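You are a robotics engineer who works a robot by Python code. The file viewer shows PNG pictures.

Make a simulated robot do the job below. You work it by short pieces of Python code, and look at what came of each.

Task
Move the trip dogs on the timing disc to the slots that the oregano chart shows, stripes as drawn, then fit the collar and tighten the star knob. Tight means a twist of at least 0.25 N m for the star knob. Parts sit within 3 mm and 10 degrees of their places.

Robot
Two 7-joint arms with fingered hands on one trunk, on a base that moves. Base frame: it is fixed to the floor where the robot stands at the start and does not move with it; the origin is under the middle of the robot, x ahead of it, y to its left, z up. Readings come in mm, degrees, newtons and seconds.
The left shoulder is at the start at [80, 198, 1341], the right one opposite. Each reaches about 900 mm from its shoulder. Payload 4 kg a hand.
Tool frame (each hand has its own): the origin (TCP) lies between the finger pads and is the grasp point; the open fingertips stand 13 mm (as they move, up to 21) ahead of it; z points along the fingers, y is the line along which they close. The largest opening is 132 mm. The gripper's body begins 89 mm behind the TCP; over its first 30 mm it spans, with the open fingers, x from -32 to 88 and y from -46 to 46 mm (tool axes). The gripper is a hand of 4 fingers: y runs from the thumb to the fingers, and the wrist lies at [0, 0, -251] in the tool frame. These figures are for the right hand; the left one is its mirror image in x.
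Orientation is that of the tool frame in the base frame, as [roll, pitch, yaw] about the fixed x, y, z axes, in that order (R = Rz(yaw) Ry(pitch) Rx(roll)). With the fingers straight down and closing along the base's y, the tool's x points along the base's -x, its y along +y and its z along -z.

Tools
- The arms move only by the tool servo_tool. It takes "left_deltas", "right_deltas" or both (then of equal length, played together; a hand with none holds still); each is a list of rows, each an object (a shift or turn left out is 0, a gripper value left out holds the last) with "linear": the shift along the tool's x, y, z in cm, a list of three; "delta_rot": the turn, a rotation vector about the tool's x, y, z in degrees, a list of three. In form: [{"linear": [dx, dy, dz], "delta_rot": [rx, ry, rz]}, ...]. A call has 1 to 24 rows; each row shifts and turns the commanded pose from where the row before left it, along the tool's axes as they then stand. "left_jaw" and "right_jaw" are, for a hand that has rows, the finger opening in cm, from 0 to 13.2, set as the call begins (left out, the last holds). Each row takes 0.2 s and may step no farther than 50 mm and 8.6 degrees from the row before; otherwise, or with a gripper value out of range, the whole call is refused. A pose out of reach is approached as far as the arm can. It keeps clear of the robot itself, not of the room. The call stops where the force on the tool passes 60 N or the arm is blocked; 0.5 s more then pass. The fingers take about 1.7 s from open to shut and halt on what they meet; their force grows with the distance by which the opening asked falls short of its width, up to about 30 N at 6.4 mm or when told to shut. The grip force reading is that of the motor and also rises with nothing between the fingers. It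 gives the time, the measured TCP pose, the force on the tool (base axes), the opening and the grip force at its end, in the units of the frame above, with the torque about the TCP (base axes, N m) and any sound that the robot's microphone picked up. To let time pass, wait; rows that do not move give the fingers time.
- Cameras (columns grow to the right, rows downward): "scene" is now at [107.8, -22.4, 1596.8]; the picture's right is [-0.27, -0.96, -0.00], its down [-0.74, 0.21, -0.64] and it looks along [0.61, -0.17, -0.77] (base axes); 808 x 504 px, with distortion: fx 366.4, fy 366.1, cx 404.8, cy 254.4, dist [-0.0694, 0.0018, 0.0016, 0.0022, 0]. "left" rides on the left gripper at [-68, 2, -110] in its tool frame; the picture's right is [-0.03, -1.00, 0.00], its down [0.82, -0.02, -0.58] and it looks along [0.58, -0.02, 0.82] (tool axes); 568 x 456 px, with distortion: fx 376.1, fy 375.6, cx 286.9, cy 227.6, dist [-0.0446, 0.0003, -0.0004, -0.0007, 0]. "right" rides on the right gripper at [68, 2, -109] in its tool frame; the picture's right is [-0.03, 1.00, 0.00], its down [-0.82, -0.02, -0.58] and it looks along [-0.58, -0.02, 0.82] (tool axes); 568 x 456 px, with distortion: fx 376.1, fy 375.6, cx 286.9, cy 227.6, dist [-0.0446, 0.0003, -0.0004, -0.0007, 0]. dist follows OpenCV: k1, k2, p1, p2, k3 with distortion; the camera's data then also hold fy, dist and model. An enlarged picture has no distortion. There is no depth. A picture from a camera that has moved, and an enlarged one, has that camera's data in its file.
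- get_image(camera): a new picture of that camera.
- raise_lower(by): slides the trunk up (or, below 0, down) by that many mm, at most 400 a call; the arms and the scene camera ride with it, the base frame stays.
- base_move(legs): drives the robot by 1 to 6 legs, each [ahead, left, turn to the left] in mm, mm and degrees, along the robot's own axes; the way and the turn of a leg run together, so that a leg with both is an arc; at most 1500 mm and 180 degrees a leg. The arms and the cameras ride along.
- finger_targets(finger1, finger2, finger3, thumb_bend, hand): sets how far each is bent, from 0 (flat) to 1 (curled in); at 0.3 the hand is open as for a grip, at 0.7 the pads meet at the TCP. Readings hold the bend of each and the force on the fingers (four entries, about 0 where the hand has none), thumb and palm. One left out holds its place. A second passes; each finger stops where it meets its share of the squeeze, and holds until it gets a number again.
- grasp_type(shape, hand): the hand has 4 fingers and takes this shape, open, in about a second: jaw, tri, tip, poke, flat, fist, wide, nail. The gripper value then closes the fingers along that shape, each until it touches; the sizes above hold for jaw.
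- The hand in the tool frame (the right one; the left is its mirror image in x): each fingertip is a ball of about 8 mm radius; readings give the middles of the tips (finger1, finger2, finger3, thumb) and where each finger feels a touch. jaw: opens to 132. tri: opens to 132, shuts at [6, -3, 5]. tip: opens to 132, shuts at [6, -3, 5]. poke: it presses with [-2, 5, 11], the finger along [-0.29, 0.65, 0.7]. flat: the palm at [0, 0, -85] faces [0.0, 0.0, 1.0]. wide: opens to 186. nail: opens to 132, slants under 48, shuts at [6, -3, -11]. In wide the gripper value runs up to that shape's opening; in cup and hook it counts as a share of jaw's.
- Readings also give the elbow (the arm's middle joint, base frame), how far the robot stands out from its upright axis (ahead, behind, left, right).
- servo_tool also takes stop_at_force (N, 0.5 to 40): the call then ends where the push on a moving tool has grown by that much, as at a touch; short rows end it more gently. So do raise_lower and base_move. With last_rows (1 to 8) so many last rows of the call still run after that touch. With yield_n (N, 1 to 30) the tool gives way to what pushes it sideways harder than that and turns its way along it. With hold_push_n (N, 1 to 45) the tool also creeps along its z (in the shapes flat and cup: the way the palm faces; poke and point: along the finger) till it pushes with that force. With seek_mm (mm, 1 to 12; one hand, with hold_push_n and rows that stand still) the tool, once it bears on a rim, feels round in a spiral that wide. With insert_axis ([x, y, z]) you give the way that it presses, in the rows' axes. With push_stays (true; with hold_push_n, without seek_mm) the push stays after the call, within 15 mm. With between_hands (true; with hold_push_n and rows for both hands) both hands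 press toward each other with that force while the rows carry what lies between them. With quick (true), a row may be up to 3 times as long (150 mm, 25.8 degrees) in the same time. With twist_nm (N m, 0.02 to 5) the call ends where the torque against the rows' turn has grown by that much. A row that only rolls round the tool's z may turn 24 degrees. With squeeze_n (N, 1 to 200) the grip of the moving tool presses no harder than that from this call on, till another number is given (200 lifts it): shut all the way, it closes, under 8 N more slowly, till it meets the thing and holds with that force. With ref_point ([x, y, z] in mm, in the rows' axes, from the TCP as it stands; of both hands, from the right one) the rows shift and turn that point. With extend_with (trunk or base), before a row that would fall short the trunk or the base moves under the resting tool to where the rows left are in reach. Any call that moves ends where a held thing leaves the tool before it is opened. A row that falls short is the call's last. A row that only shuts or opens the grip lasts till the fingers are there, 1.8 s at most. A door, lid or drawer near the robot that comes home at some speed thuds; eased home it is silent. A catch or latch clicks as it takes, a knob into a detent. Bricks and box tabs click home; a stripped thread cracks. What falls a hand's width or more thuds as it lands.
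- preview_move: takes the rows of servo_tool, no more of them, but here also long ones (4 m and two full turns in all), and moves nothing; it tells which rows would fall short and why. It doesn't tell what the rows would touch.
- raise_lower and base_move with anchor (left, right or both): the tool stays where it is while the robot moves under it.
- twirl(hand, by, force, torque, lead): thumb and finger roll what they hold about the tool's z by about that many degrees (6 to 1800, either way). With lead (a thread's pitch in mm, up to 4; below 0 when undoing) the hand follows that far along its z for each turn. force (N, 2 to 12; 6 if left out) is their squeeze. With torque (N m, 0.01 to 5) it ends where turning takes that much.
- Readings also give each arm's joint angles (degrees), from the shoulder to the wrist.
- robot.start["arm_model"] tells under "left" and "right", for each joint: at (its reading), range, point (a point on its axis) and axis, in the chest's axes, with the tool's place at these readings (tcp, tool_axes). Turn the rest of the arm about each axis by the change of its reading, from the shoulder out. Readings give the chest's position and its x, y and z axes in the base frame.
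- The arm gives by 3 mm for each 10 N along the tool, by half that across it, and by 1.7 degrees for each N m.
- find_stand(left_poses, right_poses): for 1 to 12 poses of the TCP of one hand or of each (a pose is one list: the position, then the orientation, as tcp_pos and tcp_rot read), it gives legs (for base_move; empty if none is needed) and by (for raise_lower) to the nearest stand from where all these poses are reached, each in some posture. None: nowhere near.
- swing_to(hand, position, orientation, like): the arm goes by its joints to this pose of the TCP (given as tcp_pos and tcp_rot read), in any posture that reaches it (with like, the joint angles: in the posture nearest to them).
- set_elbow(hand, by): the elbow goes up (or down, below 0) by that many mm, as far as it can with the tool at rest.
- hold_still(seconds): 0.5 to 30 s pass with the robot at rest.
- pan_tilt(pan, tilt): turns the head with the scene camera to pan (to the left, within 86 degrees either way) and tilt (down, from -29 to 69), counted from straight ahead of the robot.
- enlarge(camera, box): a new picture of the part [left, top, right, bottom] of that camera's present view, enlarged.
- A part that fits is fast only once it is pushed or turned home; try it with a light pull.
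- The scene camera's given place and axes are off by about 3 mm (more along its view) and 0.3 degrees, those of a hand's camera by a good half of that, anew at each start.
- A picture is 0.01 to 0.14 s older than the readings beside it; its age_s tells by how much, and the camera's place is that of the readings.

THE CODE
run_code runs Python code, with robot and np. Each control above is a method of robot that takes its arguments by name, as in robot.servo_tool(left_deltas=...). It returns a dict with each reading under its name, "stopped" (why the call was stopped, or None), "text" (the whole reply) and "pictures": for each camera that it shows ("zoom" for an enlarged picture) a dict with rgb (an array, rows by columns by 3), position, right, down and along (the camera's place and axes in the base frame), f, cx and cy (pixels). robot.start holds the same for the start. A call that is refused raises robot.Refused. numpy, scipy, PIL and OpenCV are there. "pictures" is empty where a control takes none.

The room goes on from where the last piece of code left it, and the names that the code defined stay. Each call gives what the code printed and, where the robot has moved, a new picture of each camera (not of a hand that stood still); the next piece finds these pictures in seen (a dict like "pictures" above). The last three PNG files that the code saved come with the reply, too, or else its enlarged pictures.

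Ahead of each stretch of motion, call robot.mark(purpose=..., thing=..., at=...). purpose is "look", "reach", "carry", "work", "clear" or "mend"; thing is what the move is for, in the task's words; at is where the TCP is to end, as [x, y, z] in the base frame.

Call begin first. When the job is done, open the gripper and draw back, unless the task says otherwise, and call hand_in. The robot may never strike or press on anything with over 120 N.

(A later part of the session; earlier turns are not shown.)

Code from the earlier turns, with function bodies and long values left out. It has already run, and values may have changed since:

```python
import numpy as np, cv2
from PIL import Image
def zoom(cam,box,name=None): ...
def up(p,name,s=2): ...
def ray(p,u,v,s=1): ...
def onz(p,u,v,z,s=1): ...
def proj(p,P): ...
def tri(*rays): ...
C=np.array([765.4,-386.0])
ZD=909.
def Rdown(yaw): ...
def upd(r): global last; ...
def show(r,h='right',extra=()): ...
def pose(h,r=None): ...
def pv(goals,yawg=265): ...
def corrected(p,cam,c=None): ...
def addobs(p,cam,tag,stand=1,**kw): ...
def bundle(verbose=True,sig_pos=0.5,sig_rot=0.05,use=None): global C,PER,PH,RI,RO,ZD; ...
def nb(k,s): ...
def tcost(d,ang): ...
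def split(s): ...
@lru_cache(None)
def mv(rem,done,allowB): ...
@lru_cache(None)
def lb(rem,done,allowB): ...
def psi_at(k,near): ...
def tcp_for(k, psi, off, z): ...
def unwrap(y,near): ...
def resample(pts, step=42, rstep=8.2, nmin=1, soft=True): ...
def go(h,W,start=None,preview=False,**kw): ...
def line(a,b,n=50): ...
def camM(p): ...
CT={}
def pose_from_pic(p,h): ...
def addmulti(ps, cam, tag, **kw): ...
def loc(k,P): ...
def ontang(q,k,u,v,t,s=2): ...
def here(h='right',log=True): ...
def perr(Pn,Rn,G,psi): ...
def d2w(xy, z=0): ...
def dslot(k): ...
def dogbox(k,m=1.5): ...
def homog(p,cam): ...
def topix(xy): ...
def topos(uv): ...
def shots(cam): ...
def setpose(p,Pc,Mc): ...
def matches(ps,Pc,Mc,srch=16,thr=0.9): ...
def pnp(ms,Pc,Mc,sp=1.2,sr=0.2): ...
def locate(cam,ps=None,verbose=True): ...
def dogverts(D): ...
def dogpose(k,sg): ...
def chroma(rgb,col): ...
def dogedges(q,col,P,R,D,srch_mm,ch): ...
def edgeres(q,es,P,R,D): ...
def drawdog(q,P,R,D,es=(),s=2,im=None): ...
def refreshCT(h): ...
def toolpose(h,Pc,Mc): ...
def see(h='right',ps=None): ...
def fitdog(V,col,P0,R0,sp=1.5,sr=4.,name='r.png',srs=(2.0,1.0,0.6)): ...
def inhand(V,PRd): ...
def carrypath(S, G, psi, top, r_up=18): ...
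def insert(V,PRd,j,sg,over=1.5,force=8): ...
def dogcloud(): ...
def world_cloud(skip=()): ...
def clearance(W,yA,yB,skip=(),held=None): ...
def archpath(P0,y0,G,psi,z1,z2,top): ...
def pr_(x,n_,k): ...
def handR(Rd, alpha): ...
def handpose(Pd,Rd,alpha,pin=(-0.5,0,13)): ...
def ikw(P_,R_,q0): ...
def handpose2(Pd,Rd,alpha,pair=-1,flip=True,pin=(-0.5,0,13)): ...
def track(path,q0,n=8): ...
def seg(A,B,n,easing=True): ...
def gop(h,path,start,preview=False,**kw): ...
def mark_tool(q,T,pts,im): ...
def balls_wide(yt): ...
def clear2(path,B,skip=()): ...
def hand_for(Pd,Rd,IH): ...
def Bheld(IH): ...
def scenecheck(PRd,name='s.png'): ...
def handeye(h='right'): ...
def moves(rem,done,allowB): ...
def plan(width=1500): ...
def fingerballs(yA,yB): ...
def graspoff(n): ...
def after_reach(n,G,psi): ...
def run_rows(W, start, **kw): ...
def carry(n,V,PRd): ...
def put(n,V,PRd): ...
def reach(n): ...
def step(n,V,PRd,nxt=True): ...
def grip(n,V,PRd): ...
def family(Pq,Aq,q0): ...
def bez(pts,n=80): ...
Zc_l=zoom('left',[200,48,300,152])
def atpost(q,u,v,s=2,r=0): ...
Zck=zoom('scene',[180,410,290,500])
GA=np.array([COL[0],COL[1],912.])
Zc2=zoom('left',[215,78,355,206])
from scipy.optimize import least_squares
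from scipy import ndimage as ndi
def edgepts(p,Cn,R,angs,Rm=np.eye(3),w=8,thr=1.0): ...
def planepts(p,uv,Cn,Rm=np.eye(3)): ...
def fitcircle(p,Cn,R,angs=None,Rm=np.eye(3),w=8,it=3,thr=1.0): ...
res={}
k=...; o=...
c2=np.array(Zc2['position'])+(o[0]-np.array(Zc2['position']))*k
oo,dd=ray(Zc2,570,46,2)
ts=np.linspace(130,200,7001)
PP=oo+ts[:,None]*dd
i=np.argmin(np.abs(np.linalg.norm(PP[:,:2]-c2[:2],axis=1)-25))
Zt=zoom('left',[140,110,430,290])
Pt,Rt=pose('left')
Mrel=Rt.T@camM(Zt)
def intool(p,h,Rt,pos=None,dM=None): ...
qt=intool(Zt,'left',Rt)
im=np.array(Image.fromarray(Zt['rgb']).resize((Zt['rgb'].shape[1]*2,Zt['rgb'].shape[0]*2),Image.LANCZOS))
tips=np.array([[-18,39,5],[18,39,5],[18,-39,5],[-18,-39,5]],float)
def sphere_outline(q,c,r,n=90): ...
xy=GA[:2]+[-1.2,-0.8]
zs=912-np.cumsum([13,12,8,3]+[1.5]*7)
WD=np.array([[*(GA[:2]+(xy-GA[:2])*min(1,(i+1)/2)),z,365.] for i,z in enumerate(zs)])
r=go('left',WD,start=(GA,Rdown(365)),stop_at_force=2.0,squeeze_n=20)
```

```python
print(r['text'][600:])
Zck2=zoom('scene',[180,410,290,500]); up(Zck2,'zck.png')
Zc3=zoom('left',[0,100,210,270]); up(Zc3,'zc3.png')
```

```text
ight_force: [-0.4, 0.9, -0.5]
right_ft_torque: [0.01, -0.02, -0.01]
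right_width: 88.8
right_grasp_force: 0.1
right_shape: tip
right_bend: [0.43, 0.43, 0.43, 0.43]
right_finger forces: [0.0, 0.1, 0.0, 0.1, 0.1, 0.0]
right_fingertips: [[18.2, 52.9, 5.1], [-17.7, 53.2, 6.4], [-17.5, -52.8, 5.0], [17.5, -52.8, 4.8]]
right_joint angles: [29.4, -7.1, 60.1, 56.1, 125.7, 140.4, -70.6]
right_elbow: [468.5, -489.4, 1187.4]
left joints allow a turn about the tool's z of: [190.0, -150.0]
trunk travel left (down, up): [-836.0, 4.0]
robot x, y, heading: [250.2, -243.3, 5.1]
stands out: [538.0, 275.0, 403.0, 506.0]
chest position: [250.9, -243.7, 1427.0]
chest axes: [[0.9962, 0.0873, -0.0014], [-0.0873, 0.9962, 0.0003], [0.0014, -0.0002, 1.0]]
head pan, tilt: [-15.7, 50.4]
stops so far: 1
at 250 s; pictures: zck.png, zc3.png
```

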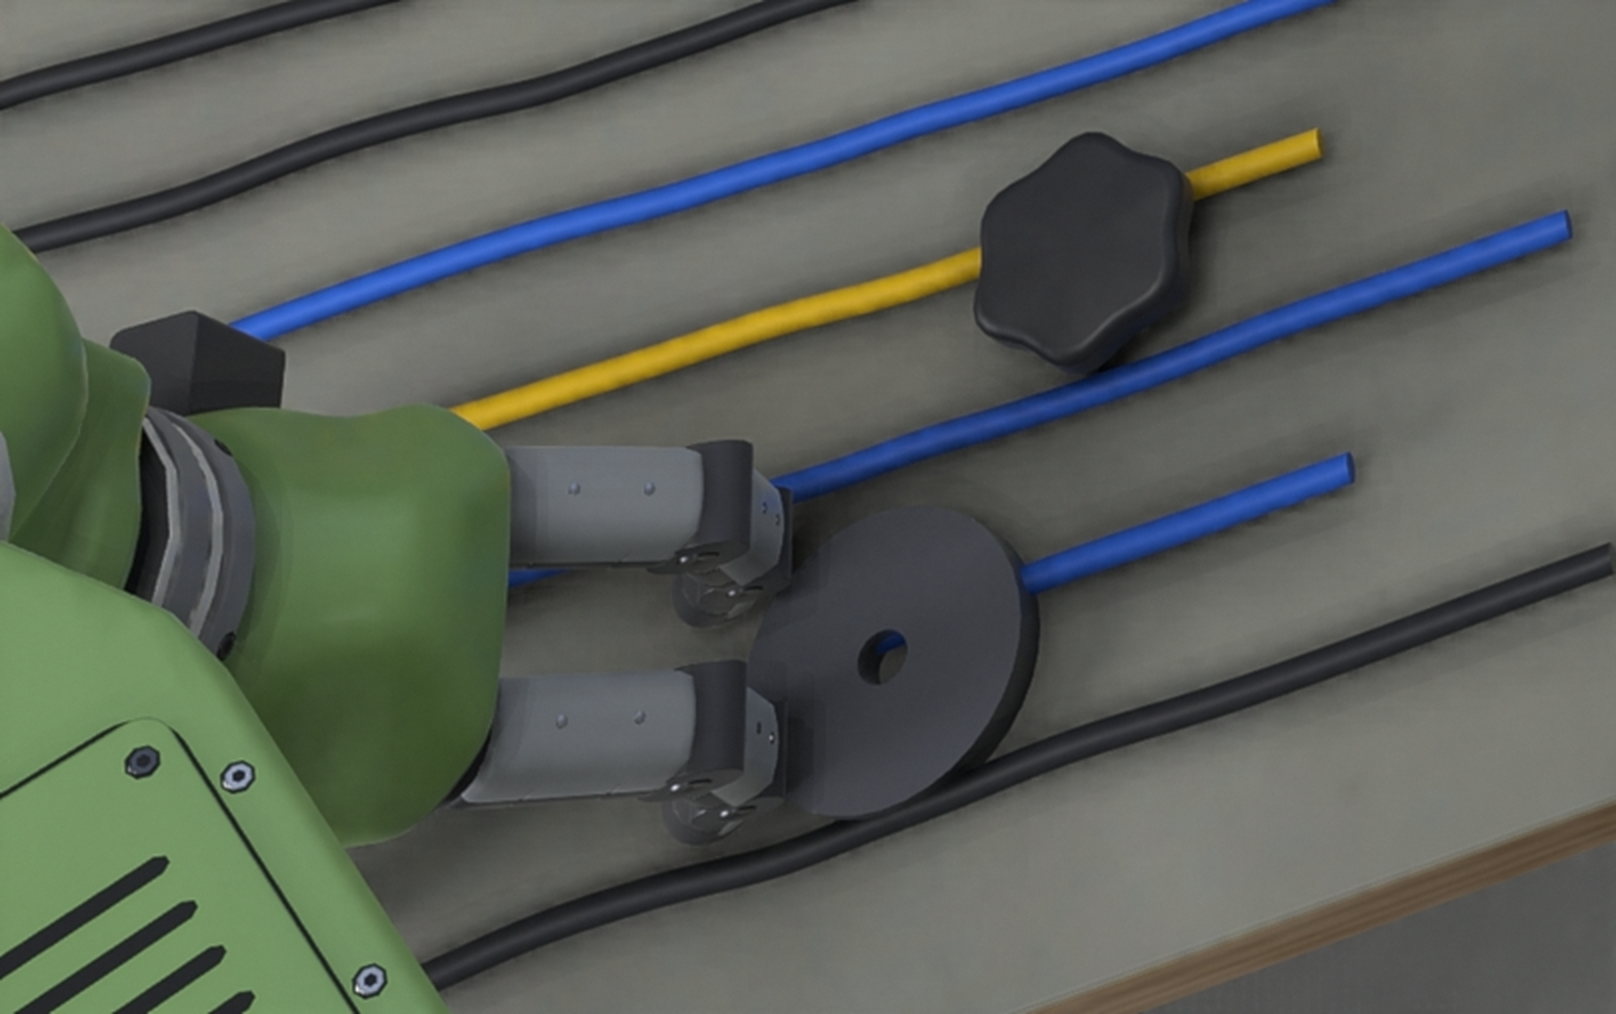

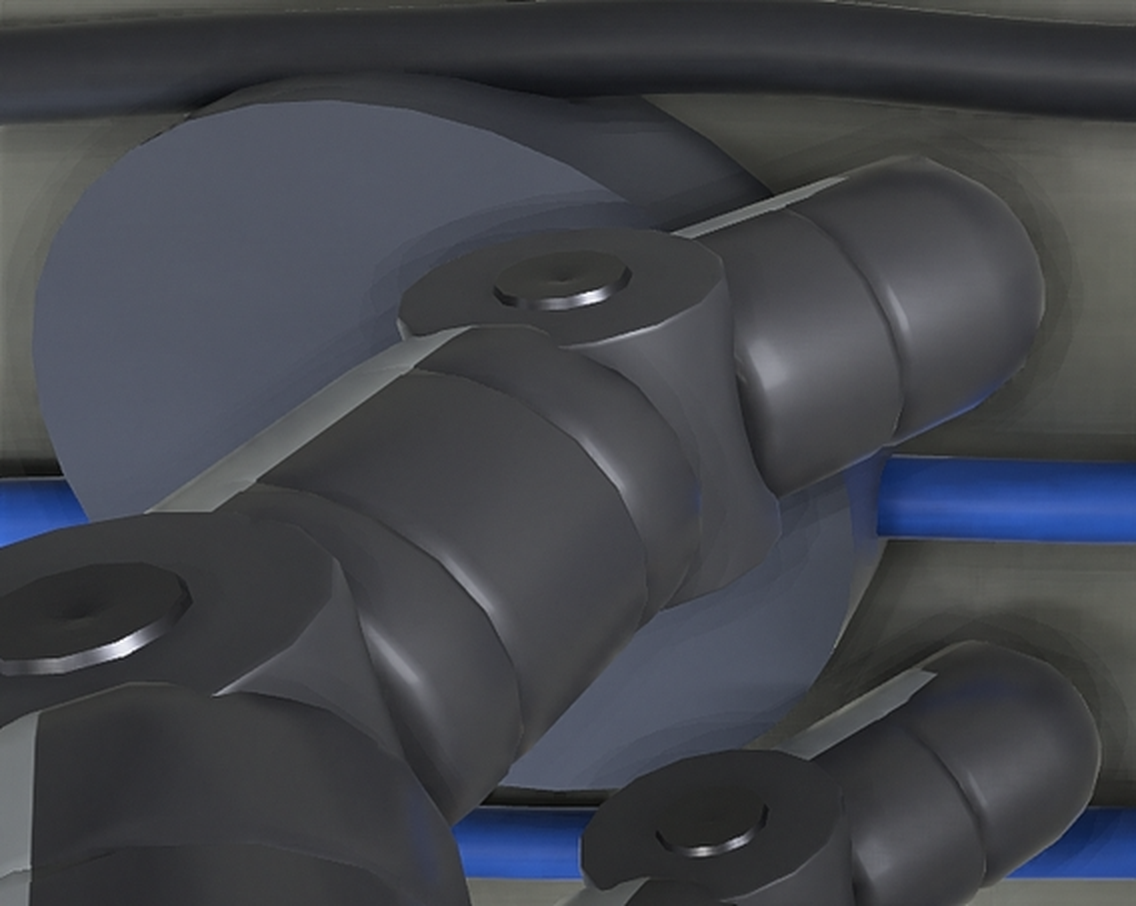

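```python
q2=corrected(Zck2,'scene'); q1=corrected(Zck,'scene')
for z in (862,865,868):
    a=onz(q1,486,740,z,2); b=onz(q2,882,657,z,2)
    print(z,a,b,'shift',b-a,' ref tube end shift',onz(q2,1317,143,z-9,2)-onz(q1,1314,138,z-9,2))
    print('   scene rim',fitcircle(q2,b,26,angs=np.radians(np.r_[-70:40:3,170:290:3]),w=5))
Pt,Rt=pose('left')
uv=np.array([(34,340),(45,255),(100,173),(190,117),(300,100),(420,114),(520,148),(600,187),(62,476),(847,490),(850,580),(832,655),(780,722),(560,790)],float)
for z in (859,862,865,868):
    Q=np.array([onz(Zc3,u,v,z,2) for u,v in uv])[:,:2]
    s=least_squares(lambda x:np.linalg.norm(Q-x[:2],axis=1)-x[2],[528,45,26]); print(z,s.x,np.abs(s.fun).max().round(2))
print(Zc3['position'],Pt)
```

```text
862 [527.44 115.95 862.  ] [528.17  44.4  862.  ] shift [  0.73 -71.55   0.  ]  ref tube end shift [0.12 0.37 0.  ]
   scene rim (array([528.2 ,  44.45, 862.  ]), np.float64(26.026899843622314), 76, 0.006)
865 [526.83 114.58 865.  ] [527.56  43.31 865.  ] shift [  0.73 -71.28   0.  ]  ref tube end shift [0.13 0.37 0.  ]
   scene rim (array([527.59,  43.35, 865.  ]), np.float64(25.931298249723678), 76, 0.006)
868 [526.22 113.22 868.  ] [526.94  42.21 868.  ] shift [  0.73 -71.01   0.  ]  ref tube end shift [0.13 0.37 0.  ]
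   scene rim (array([526.97,  42.25, 868.  ]), np.float64(25.837351572029227), 76, 0.006)
859 [532.28  39.69  26.74] 0.24
862 [530.35  41.4   26.05] 0.23
865 [528.41  43.11  25.36] 0.23
868 [526.48  44.82  24.67] 0.22
[457.6 105.8 975. ] [526.1 113.  866.2]
at 250 s; pictures: none, as the robot has not moved
```

```python
Pc0=WD[-1][:3].copy()
GB=np.array([527.8,42.0,884.])
pts=bez([[*Pc0,365],[*(Pc0+[0,0,30]),365],[*(Pc0+[0,-2,42]),365],[GB[0],GB[1]+2,905,365],[*(GB+[0,0,14]),365],[*GB,365]])
WH=resample(pts,step=19)
print(WH.round(1))
print(go('left',WH,start=(Pc0,Rdown(365)),preview=True))
robot.mark(purpose='mend',thing='collar',at=[float(GB[0]),float(GB[1]),865.])
r=go('left',WH,start=(Pc0,Rdown(365)),jaw=6.4)
print(r['left_finger forces'],r['left_joint angles'],r['left_elbow'])
```

```text
[[525.5 112.7 874.8 365. ]
 [525.7 107.1 890.5 365. ]
 [526.2  92.7 898.9 365. ]
 [526.7  75.9 901.4 365. ]
 [527.3  59.  900.2 365. ]
 [527.7  44.1 892.9 365. ]
 [527.8  42.  884.  365. ]]
every row is in reach
left fingertips at the last pose, as now bent (base frame): [[514.0, 2.0, 879.0], [550.0, 5.0, 879.0], [543.0, 83.0, 879.0], [507.0, 79.0, 879.0]]
t=252.1 n=7 stop=None pos=[528.8  40.8 884. ] err=[ 1.  -1.2  0. ] rot=[-0.09 -0.11  0.2 ] F=[0.4, -0.6, 0.2] T=[0.02, -0.02, 0.02] w=63.1 g=0.1 J7=26.6 []
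[0.0, 0.0, 0.0, 0.1, 0.0, 0.0] [16.0, -25.5, 12.7, 116.9, 132.6, 131.0, 26.6] [242.5, -67.4, 1097.4]
at 252 s; pictures: scene, left
```

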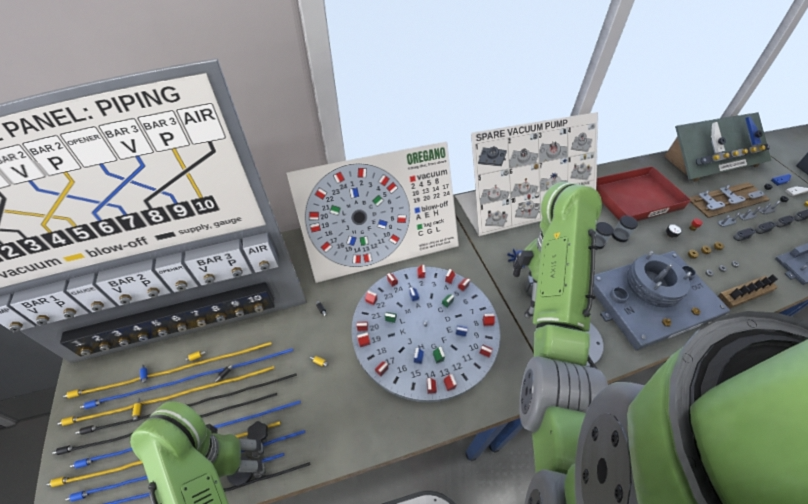

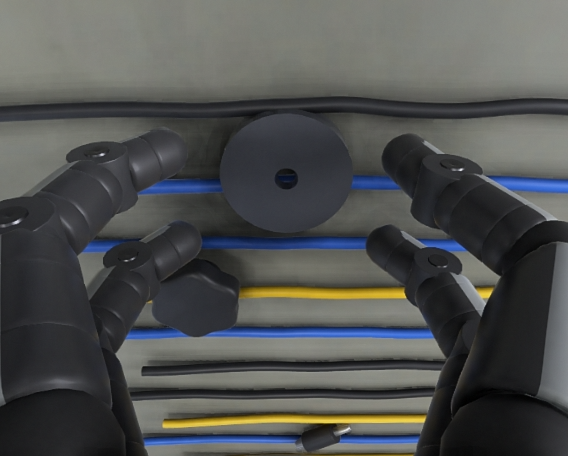

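```python
Zc4=zoom('left',[206,98,366,244]); 
Zk4=zoom('left',[140,250,250,346]); up(Zk4,'zk4.png')
Pt,Rt=pose('left')
CAML=np.array([-69.3,1.2,-109.0])
def collar_in_tool(p,uv,zguess):
    Pt,Rt=pose('left')
    q=intool(p,'left',Rt,pos=CAML)
    o,d=ray(q,*uv); c0=o+d*(zguess-o[2])/d[2]
    h=fitcircle(q,c0,4.65,w=10); oc=fitcircle(q,h[0],h[1]*26/4.65,w=8)
    k=26/oc[1]; return CAML+(oc[0]-CAML)*k, oc[2:], CAML+(h[0]-CAML)*k, h[1]*k
uv=proj(Zc4,onz(seen['left'],286,179,862))[0]
print(collar_in_tool(Zc4,uv,22), Pt, Zc4['position'])
```

```text
(array([ 0.22, -0.21, 22.22]), (89, 0.032), array([ 0.22, -0.2 , 22.22]), np.float64(4.665511333174314)) [528.8  40.8 884. ] [461.   34.1 993.6]
at 252 s; pictures: zk4.png
```

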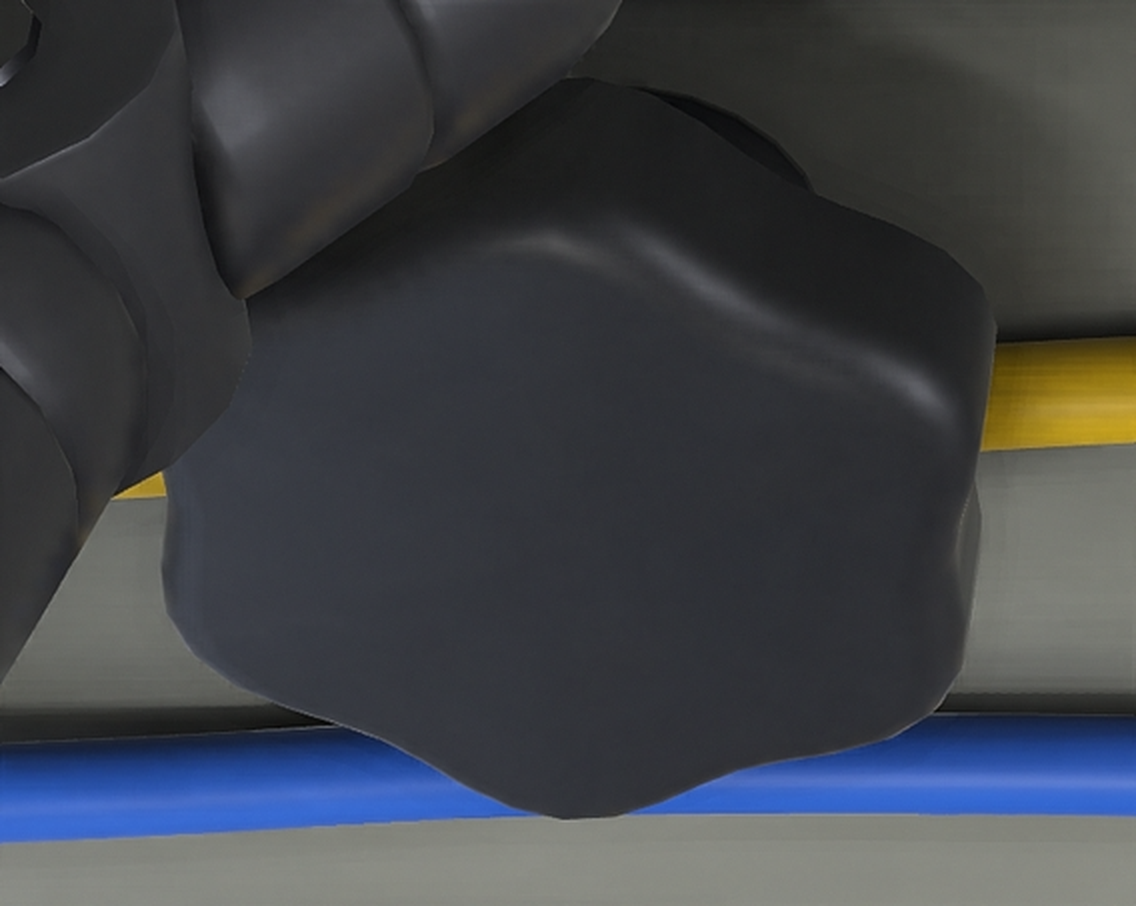

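```python
zs=884-np.cumsum([6,6,4,2,1.3])
WD=np.array([[GB[0],GB[1],z,365.] for z in zs])
r=go('left',WD,start=(GB,Rdown(365)),stop_at_force=2.0)
print(r['left_finger forces'],r.get('left_touch'))
Zc5=zoom('left',[196,125,386,290])
try:
    uv=proj(Zc5,np.array([528.8,41,862.]))[0]; print(collar_in_tool(Zc5,uv,3))
except Exception as e: print(e)
```

```text
t=253.4 n=5 stop=None pos=[527.8  42.2 864.5] err=[ 0.   0.2 -0.2] rot=[-0.19 -0.12  0.2 ] F=[0.3, 0.8, -0.3] T=[-0.03, 0.01, -0.03] w=63.1 g=0.0 J7=30.0 []
[0.0, 0.1, 0.2, 0.1, 0.0, 0.0] None
(array([ 0.7 , -0.2 ,  3.09]), (89, 0.033), array([ 0.72, -0.17,  3.09]), np.float64(4.666663653760156))
at 253 s; pictures: scene, left, 730_zoom.png
```

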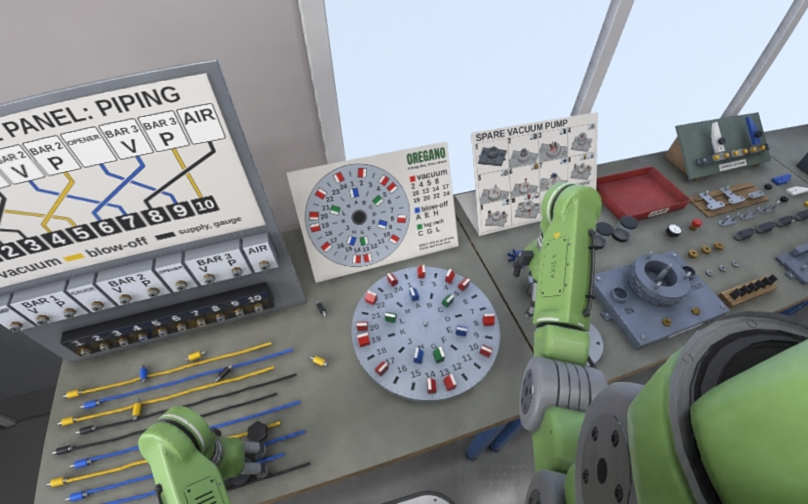

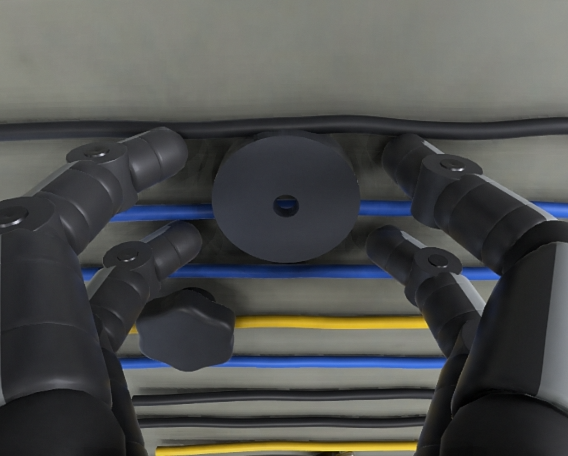

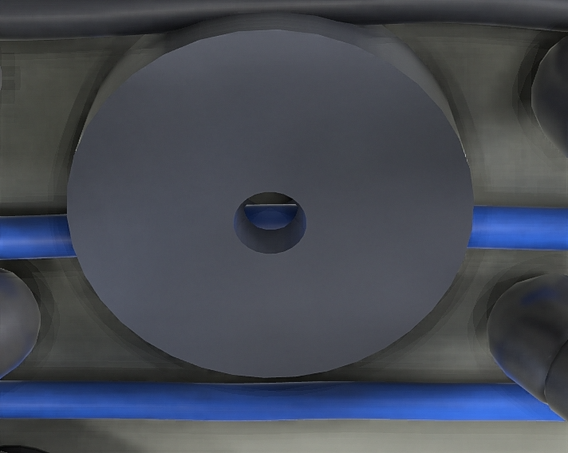

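```python
robot.mark(purpose='reach',thing='collar',at=[527.8,42.0,864.7])
r=upd(robot.servo_tool(left_deltas=[{} for _ in range(4)],left_jaw=0,squeeze_n=20))
show(r,'left',('finger forces','touch','fingertips'))
Zc6=zoom('left',[186,115,396,300])
uv=proj(Zc6,np.array([528.5,42,862.]))[0]; print(collar_in_tool(Zc6,uv,3))
```

```text
t 255.5 stop None left [527.9, 42.4, 864.1] [179.8, -0.1, 5.2] F [0.6, -0.5, -0.1] T [-0.01, 0.0, -0.01] w 35.9 g 19.8
    finger forces [19.1, 16.1, 19.5, 0.0, 15.5, 0.0]
    touch [[-16.5, 19.6, 3.9], [15.4, 19.8, 3.2], [16.1, -19.8, 3.6], [-15.7, -20.3, 3.6]]
    fingertips [[-17.2, 24.0, 4.6], [17.9, 23.6, 3.6], [17.8, -24.2, 4.1], [-19.4, -23.8, 3.8]]
(array([ 0.56, -0.06,  2.11]), (79, 0.042), array([ 0.56, -0.05,  2.11]), np.float64(4.656276703799641))
at 256 s; pictures: scene, left, 733_zoom.png
```

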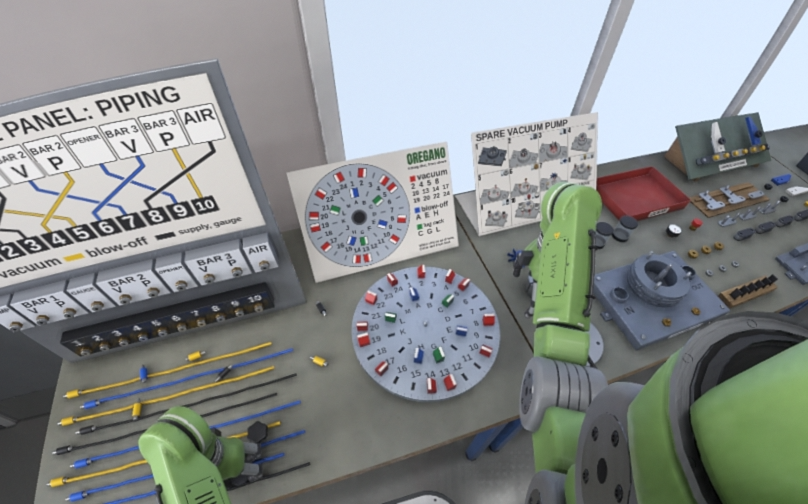

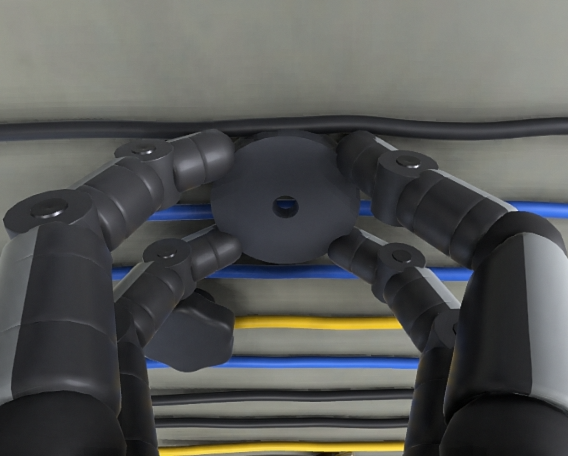

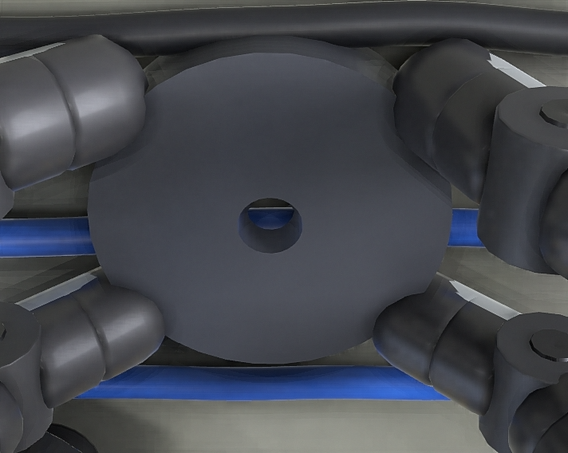

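```python
Pg=WD[-1][:3].copy()
Pl=Pg+[0,0,26]
GP=np.array([C[0],C[1],960.])
YP=277.
robot.mark(purpose='carry',thing='collar',at=[float(C[0]),float(C[1]),929.])
r=go('left',np.array([[*(Pg+[0,0,dz]),365.] for dz in (5,14,26)]),start=(Pg,Rdown(365)))
print(r['left_finger forces'],r.get('left_touch'))
Zc7=zoom('left',[186,115,396,300])
Pt,Rt=pose('left')
uv=proj(Zc7,Pt+Rt@[0.5,0,2.5])[0]; print(collar_in_tool(Zc7,uv,3))
pts=bez([[*Pl,365],[*(Pl+[0,0,70]),360],[560,-30,1000,345],[640,-200,1000,310],[C[0]-10,C[1]+20,1010,YP+2],[C[0],C[1],1000,YP],[*GP,YP]],120)
WC=resample(pts,step=42)
print(WC.round(0)); print(go('left',WC,start=(Pl,Rdown(365)),preview=True))
```

```text
t=256.5 n=3 stop=None pos=[528.1  40.5 891.2] err=[ 0.3 -1.5  0.5] rot=[-0.08 -0.21  0.2 ] F=[0.7, 0.1, -1.2] T=[-0.04, 0.04, -0.02] w=35.9 g=20.1 J7=25.1 []
[19.3, 16.1, 19.6, 0.1, 15.7, 0.0] [[-16.0, 20.5, 4.1], [14.9, 20.5, 4.2], [15.1, -19.9, 3.9], [-15.9, -19.6, 3.9]]
(array([ 0.6 , -0.12,  2.19]), (77, 0.037), array([ 0.6 , -0.11,  2.19]), np.float64(4.6588186661048585))
[[ 529.   38.  913.  363.]
 [ 540.   15.  944.  356.]
 [ 556.  -18.  963.  349.]
 [ 573.  -53.  975.  341.]
 [ 591.  -89.  984.  334.]
 [ 610. -126.  990.  326.]
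 [ 629. -162.  994.  319.]
 [ 648. -198.  997.  312.]
 [ 668. -235.  999.  304.]
 [ 688. -271.  999.  297.]
 [ 708. -307.  999.  290.]
 [ 728. -342.  995.  284.]
 [ 747. -376.  981.  278.]
 [ 750. -382.  960.  277.]]
every row is in reach
left fingertips at the last pose, as now bent (base frame): [[726.0, -366.0, 958.0], [731.0, -402.0, 958.0], [778.0, -396.0, 958.0], [773.0, -359.0, 958.0]]
at 257 s; pictures: scene, left, 736_zoom.png
```

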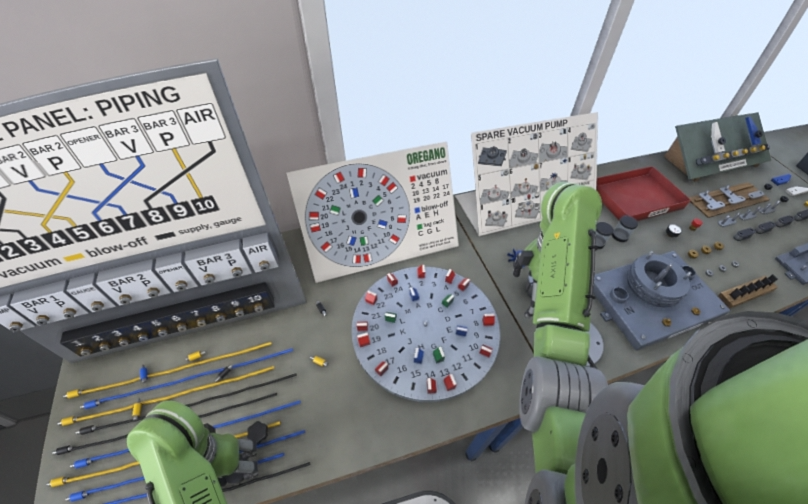

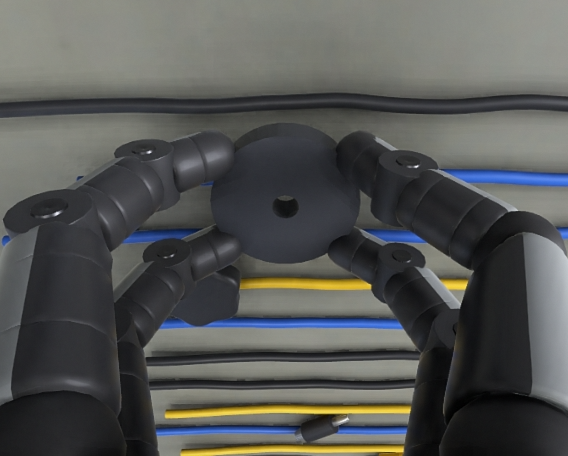

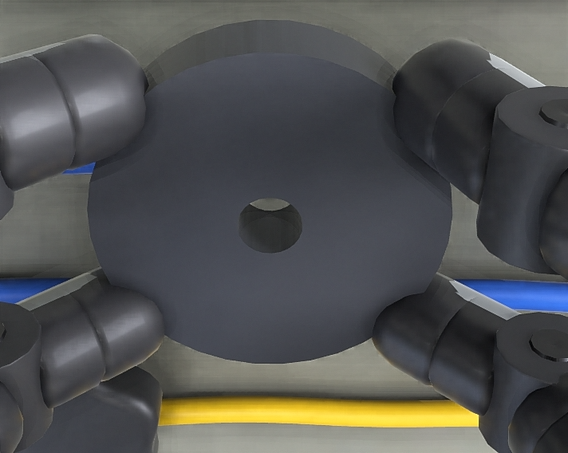

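```python
r=go('left',WC,start=(Pl,Rdown(365)))
curL=dict(P=GP.copy(),psi=YP)
print(r['left_finger forces'],r['left_joint angles'],r['left_elbow'],r['chest position'],r.get("left joints allow a turn about the tool's z of"))
```

```text
t=259.8 n=14 stop=None pos=[ 751.8 -383.3  960.9] err=[ 1.35 -1.72  0.9 ] rot=[ 0.01 -0.1   0.1 ] F=[-0.2, -0.2, -1.6] T=[0.02, -0.01, 0.0] w=35.5 g=19.5 J7=4.6 []
[19.0, 17.2, 19.9, 0.1, 17.0, 0.0] [-43.0, 32.4, 21.9, 42.4, 139.5, 119.1, 4.6] [505.4, -194.5, 1212.2] [252.5, -245.6, 1424.4] [180.0, -170.0]
at 260 s; pictures: scene, left
```

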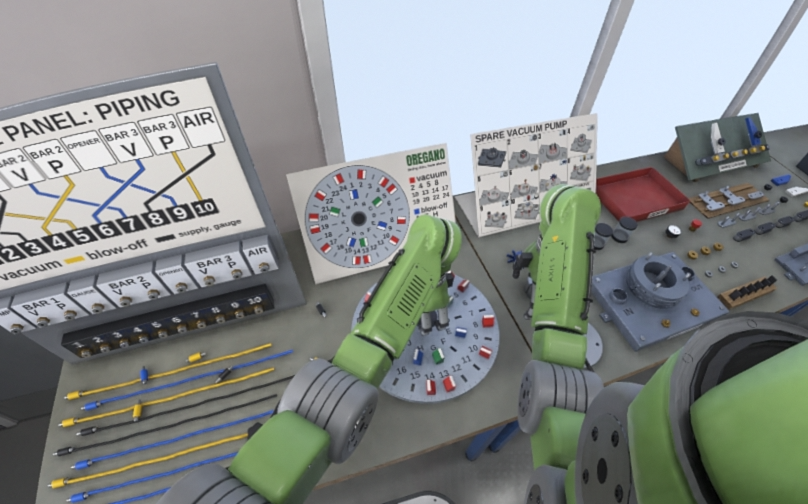

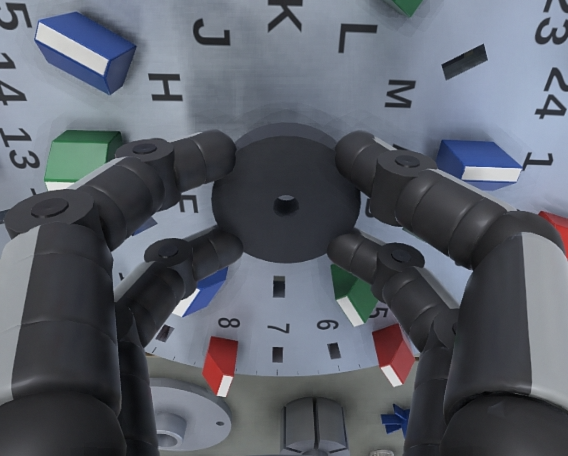

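```python
VL=see('left')
Zc8=zoom('left',[186,115,396,300])
q=setpose(Zc8,VL['Pc'],VL['Mc'])
def collar_world(q,c0):
    h=fitcircle(q,c0,4.65,w=10); oc=fitcircle(q,h[0],h[1]*26/4.66,w=8)
    k=26/oc[1]; cam=np.array(q['position']); return cam+(oc[0]-cam)*k,oc[2:],h[1]*k
Pt,Rt=pose('left')
c0=VL['Pc']+Rt@(np.array([0.6,-0.1,2.2])-CAML)
cw=collar_world(q,c0); print(cw,'offset',cw[0][:2]-C[:2],'bottom over disc',cw[0][2]-12-ZD)
Zr=zoom('right',[250,330,400,450]); up(Zr,'zr.png')
```

```text
 locate: 25 pts, inl 24, med 0.08, shift [ 1.65  1.49 -1.96  0.04  0.08 -0.08]
 tool [ 752.93 -379.22  958.22] tilt [ 0.18 -0.  ] yaw 276.92 reading-vis [-1.13 -4.08  2.68]
(array([ 752.6 , -381.47,  956.75]), (85, 0.049), np.float64(4.662164469247642)) offset [2.14 0.11] bottom over disc 32.567986841989864
at 260 s; pictures: zr.png
```

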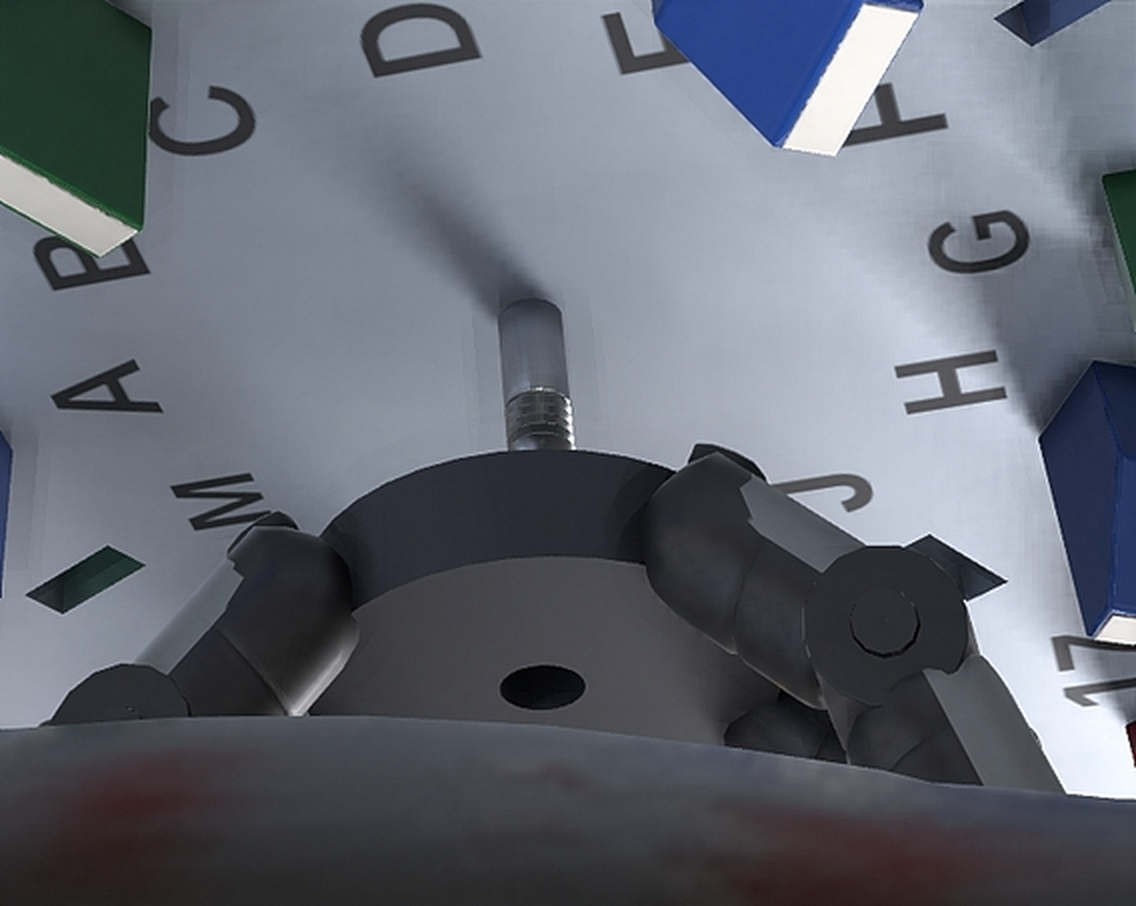

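```python
Vr=see('right')
qr=setpose(Zr,Vr['Pc'],Vr['Mc'])
camL=VL['Pc']; dL=cw[0]-camL; dL/=np.linalg.norm(dL)
print(tri(ray(qr,542.5,686.5,2),(camL,dL)))
print('post foot',onz(qr,530,318,ZD,2), 'post at 12',atpost(qr,537,387,2,4))
```

```text
locate: 56 pts, inl 56, med 0.09, shift [ 0.42 -0.1  -0.66 -0.08 -0.05 -0.03]
 tool [ 743.38 -614.2  1000.79] tilt [-0.02  0.09] yaw 261.92 reading-vis [-0.38 -0.2  -0.89]
(array([ 752.51, -381.42,  956.81]), [0.08, 0.08])
post foot [ 750.34 -381.68  912.18] post at 12 (array([ 749.97, -385.56,  923.88]), np.float64(0.23804269068322909), np.float64(350.9562221557003))
at 260 s; pictures: 748_zoom.png, 749_zoom.png, 750_zoom.png
```

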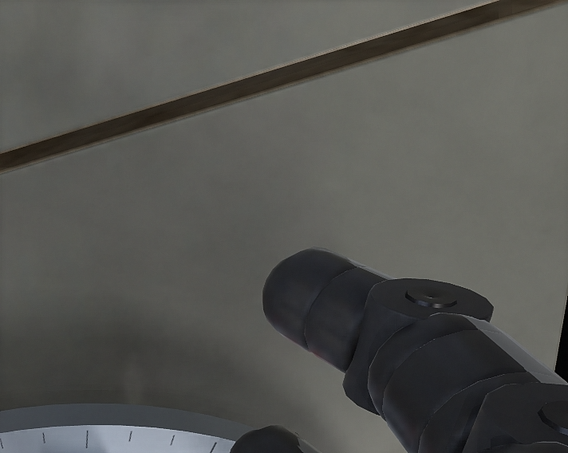

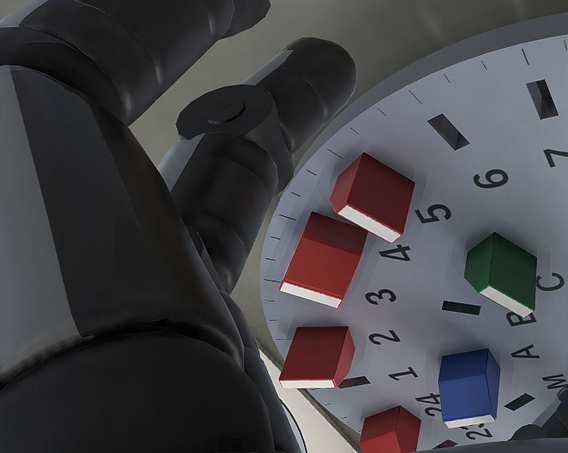

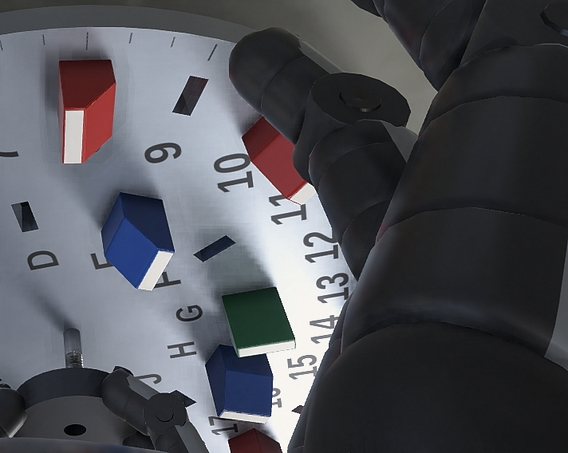

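```python
G2=np.array([748.8,-382.3,949.5])
r=go('left',np.array([[*((GP+G2)/2+[-0.5,-0.2,0]),YP],[*G2,YP]]),start=(GP,Rdown(YP)))
curL=dict(P=G2.copy(),psi=YP)
def measure_collar():
    global VL
    VL=see('left')
    Z=zoom('left',[186,115,396,300]); q=setpose(Z,VL['Pc'],VL['Mc'])
    Pt,Rt=pose('left'); c0=VL['Pc']+Rt@(np.array([0.6,-0.1,2.2])-CAML)
    cw=collar_world(q,c0); print(cw,'offset',cw[0][:2]-POST,'bottom over disc',round(cw[0][2]-12-ZD,2),'in tool',Rt.T@(cw[0]-VL['Pc'])+CAML)
    return cw[0]
POST=np.array([750.37,-381.6])
cw=measure_collar()
Zr=zoom('right',[250,330,400,450]); up(Zr,'zr.png')
```

```text
t=261.4 n=2 stop=None pos=[ 749.5 -381.5  950.9] err=[0.7 0.8 1.4] rot=[-0.07 -0.21  0.1 ] F=[0.2, -0.1, -1.6] T=[0.0, 0.0, -0.02] w=35.5 g=19.7 J7=4.8 []
 locate: 19 pts, inl 18, med 0.12, shift [ 1.47  2.34 -2.7  -0.03  0.05 -0.06]
 tool [ 751.41 -378.49  948.41] tilt [ 0.02 -0.17] yaw 276.96 reading-vis [-1.91 -3.01  2.49]
(array([ 751.04, -380.83,  947.09]), (80, 0.05), np.float64(4.6717047814294625)) offset [0.67 0.77] bottom over disc 22.91 in tool [0.79 0.09 2.44]
at 261 s; pictures: scene, left, zr.png
```

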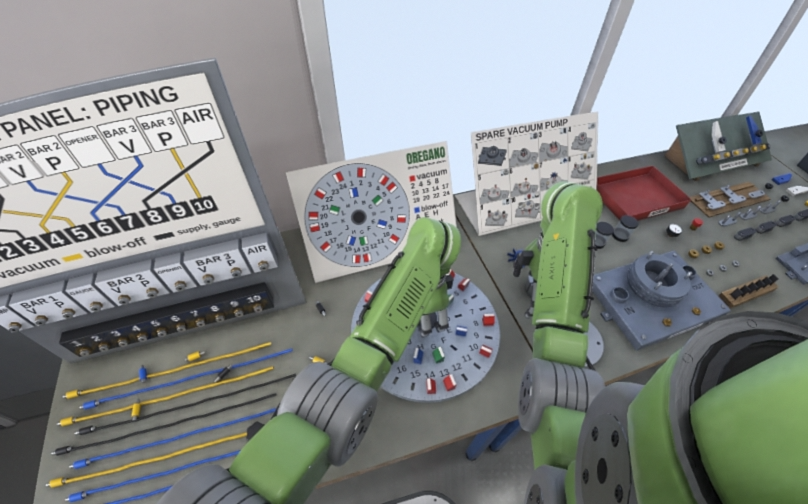

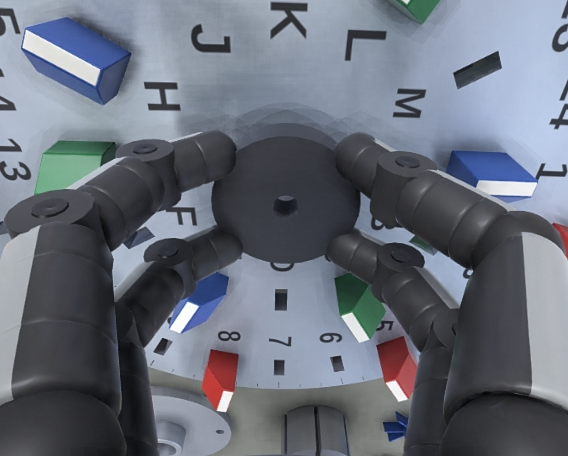

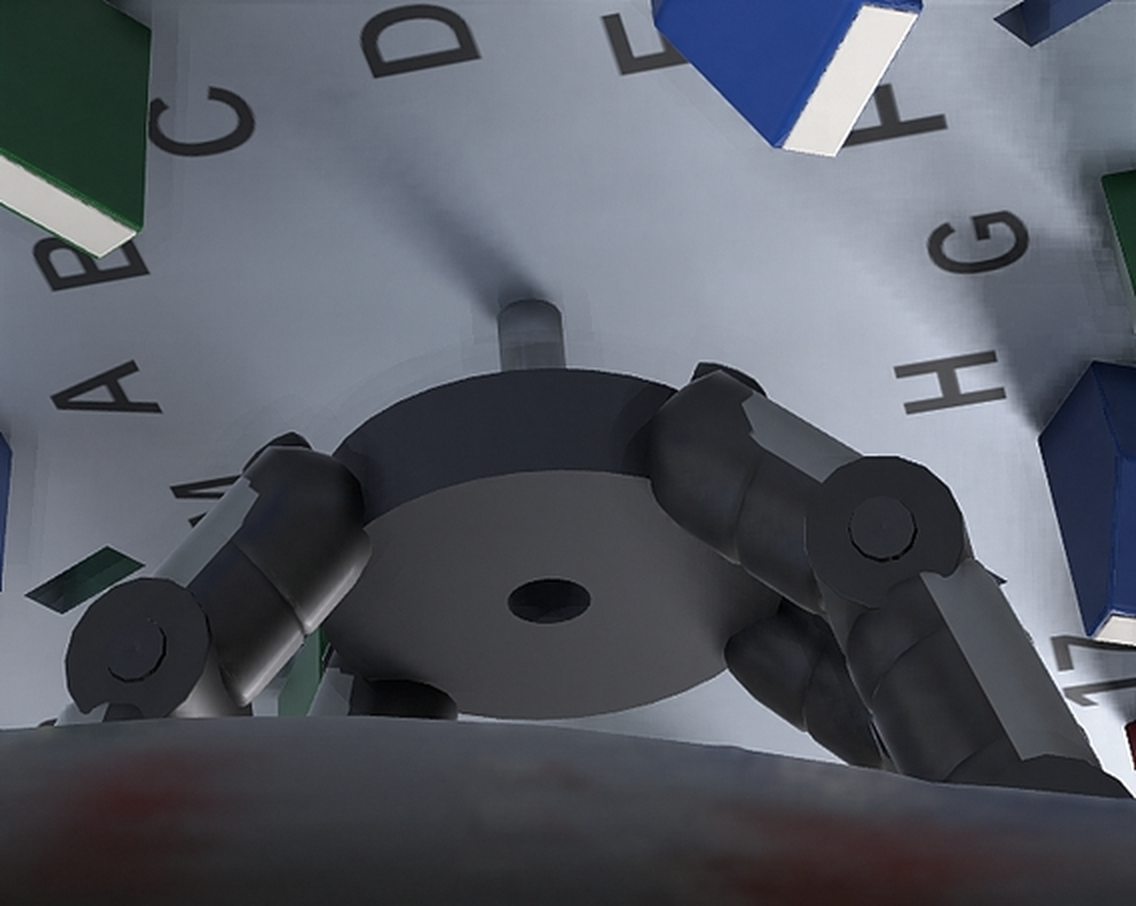

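```python
xy=G2[:2]+[-0.65,-0.7]
zs=G2[2]-np.cumsum([1.2,2,2,2.5,4,4,3,2,1.3,1.0,0.8])
WD=np.array([[*xy,z,YP] for z in zs])
r=go('left',WD,start=(G2,Rdown(YP)),stop_at_force=5.0)
print(r['left_finger forces'],r.get('left_touch'))
cw=measure_collar()
Zr=zoom('right',[250,330,400,450]); up(Zr,'zr.png')
```

```text
t=264.1 n=11 stop=None pos=[ 749.7 -382.6  927.5] err=[1.55 0.4  1.8 ] rot=[-0.07 -0.21  0.1 ] F=[0.9, -1.5, 0.7] T=[0.0, -0.01, 0.0] w=35.4 g=19.5 J7=7.7 []
[19.1, 18.3, 21.9, 0.0, 19.5, 0.0] [[-16.0, 18.8, 3.5], [14.3, 18.8, 3.5], [16.6, -19.7, 3.6], [-14.5, -19.4, 4.1]]
 locate: 10 pts, inl 10, med 0.09, shift [ 1.24  2.38 -3.36 -0.   -0.08 -0.12]
 tool [ 750.29 -378.7   925.19] tilt [-0.01 -0.23] yaw 276.94 reading-vis [-0.59 -3.9   2.31]
(array([ 750.74, -385.71,  918.74]), (55, 0.118), np.float64(4.695805992734704)) offset [ 0.37 -4.11] bottom over disc -5.44 in tool [ 5.6  -0.22  7.54]
at 264 s; pictures: scene, left, zr.png
```

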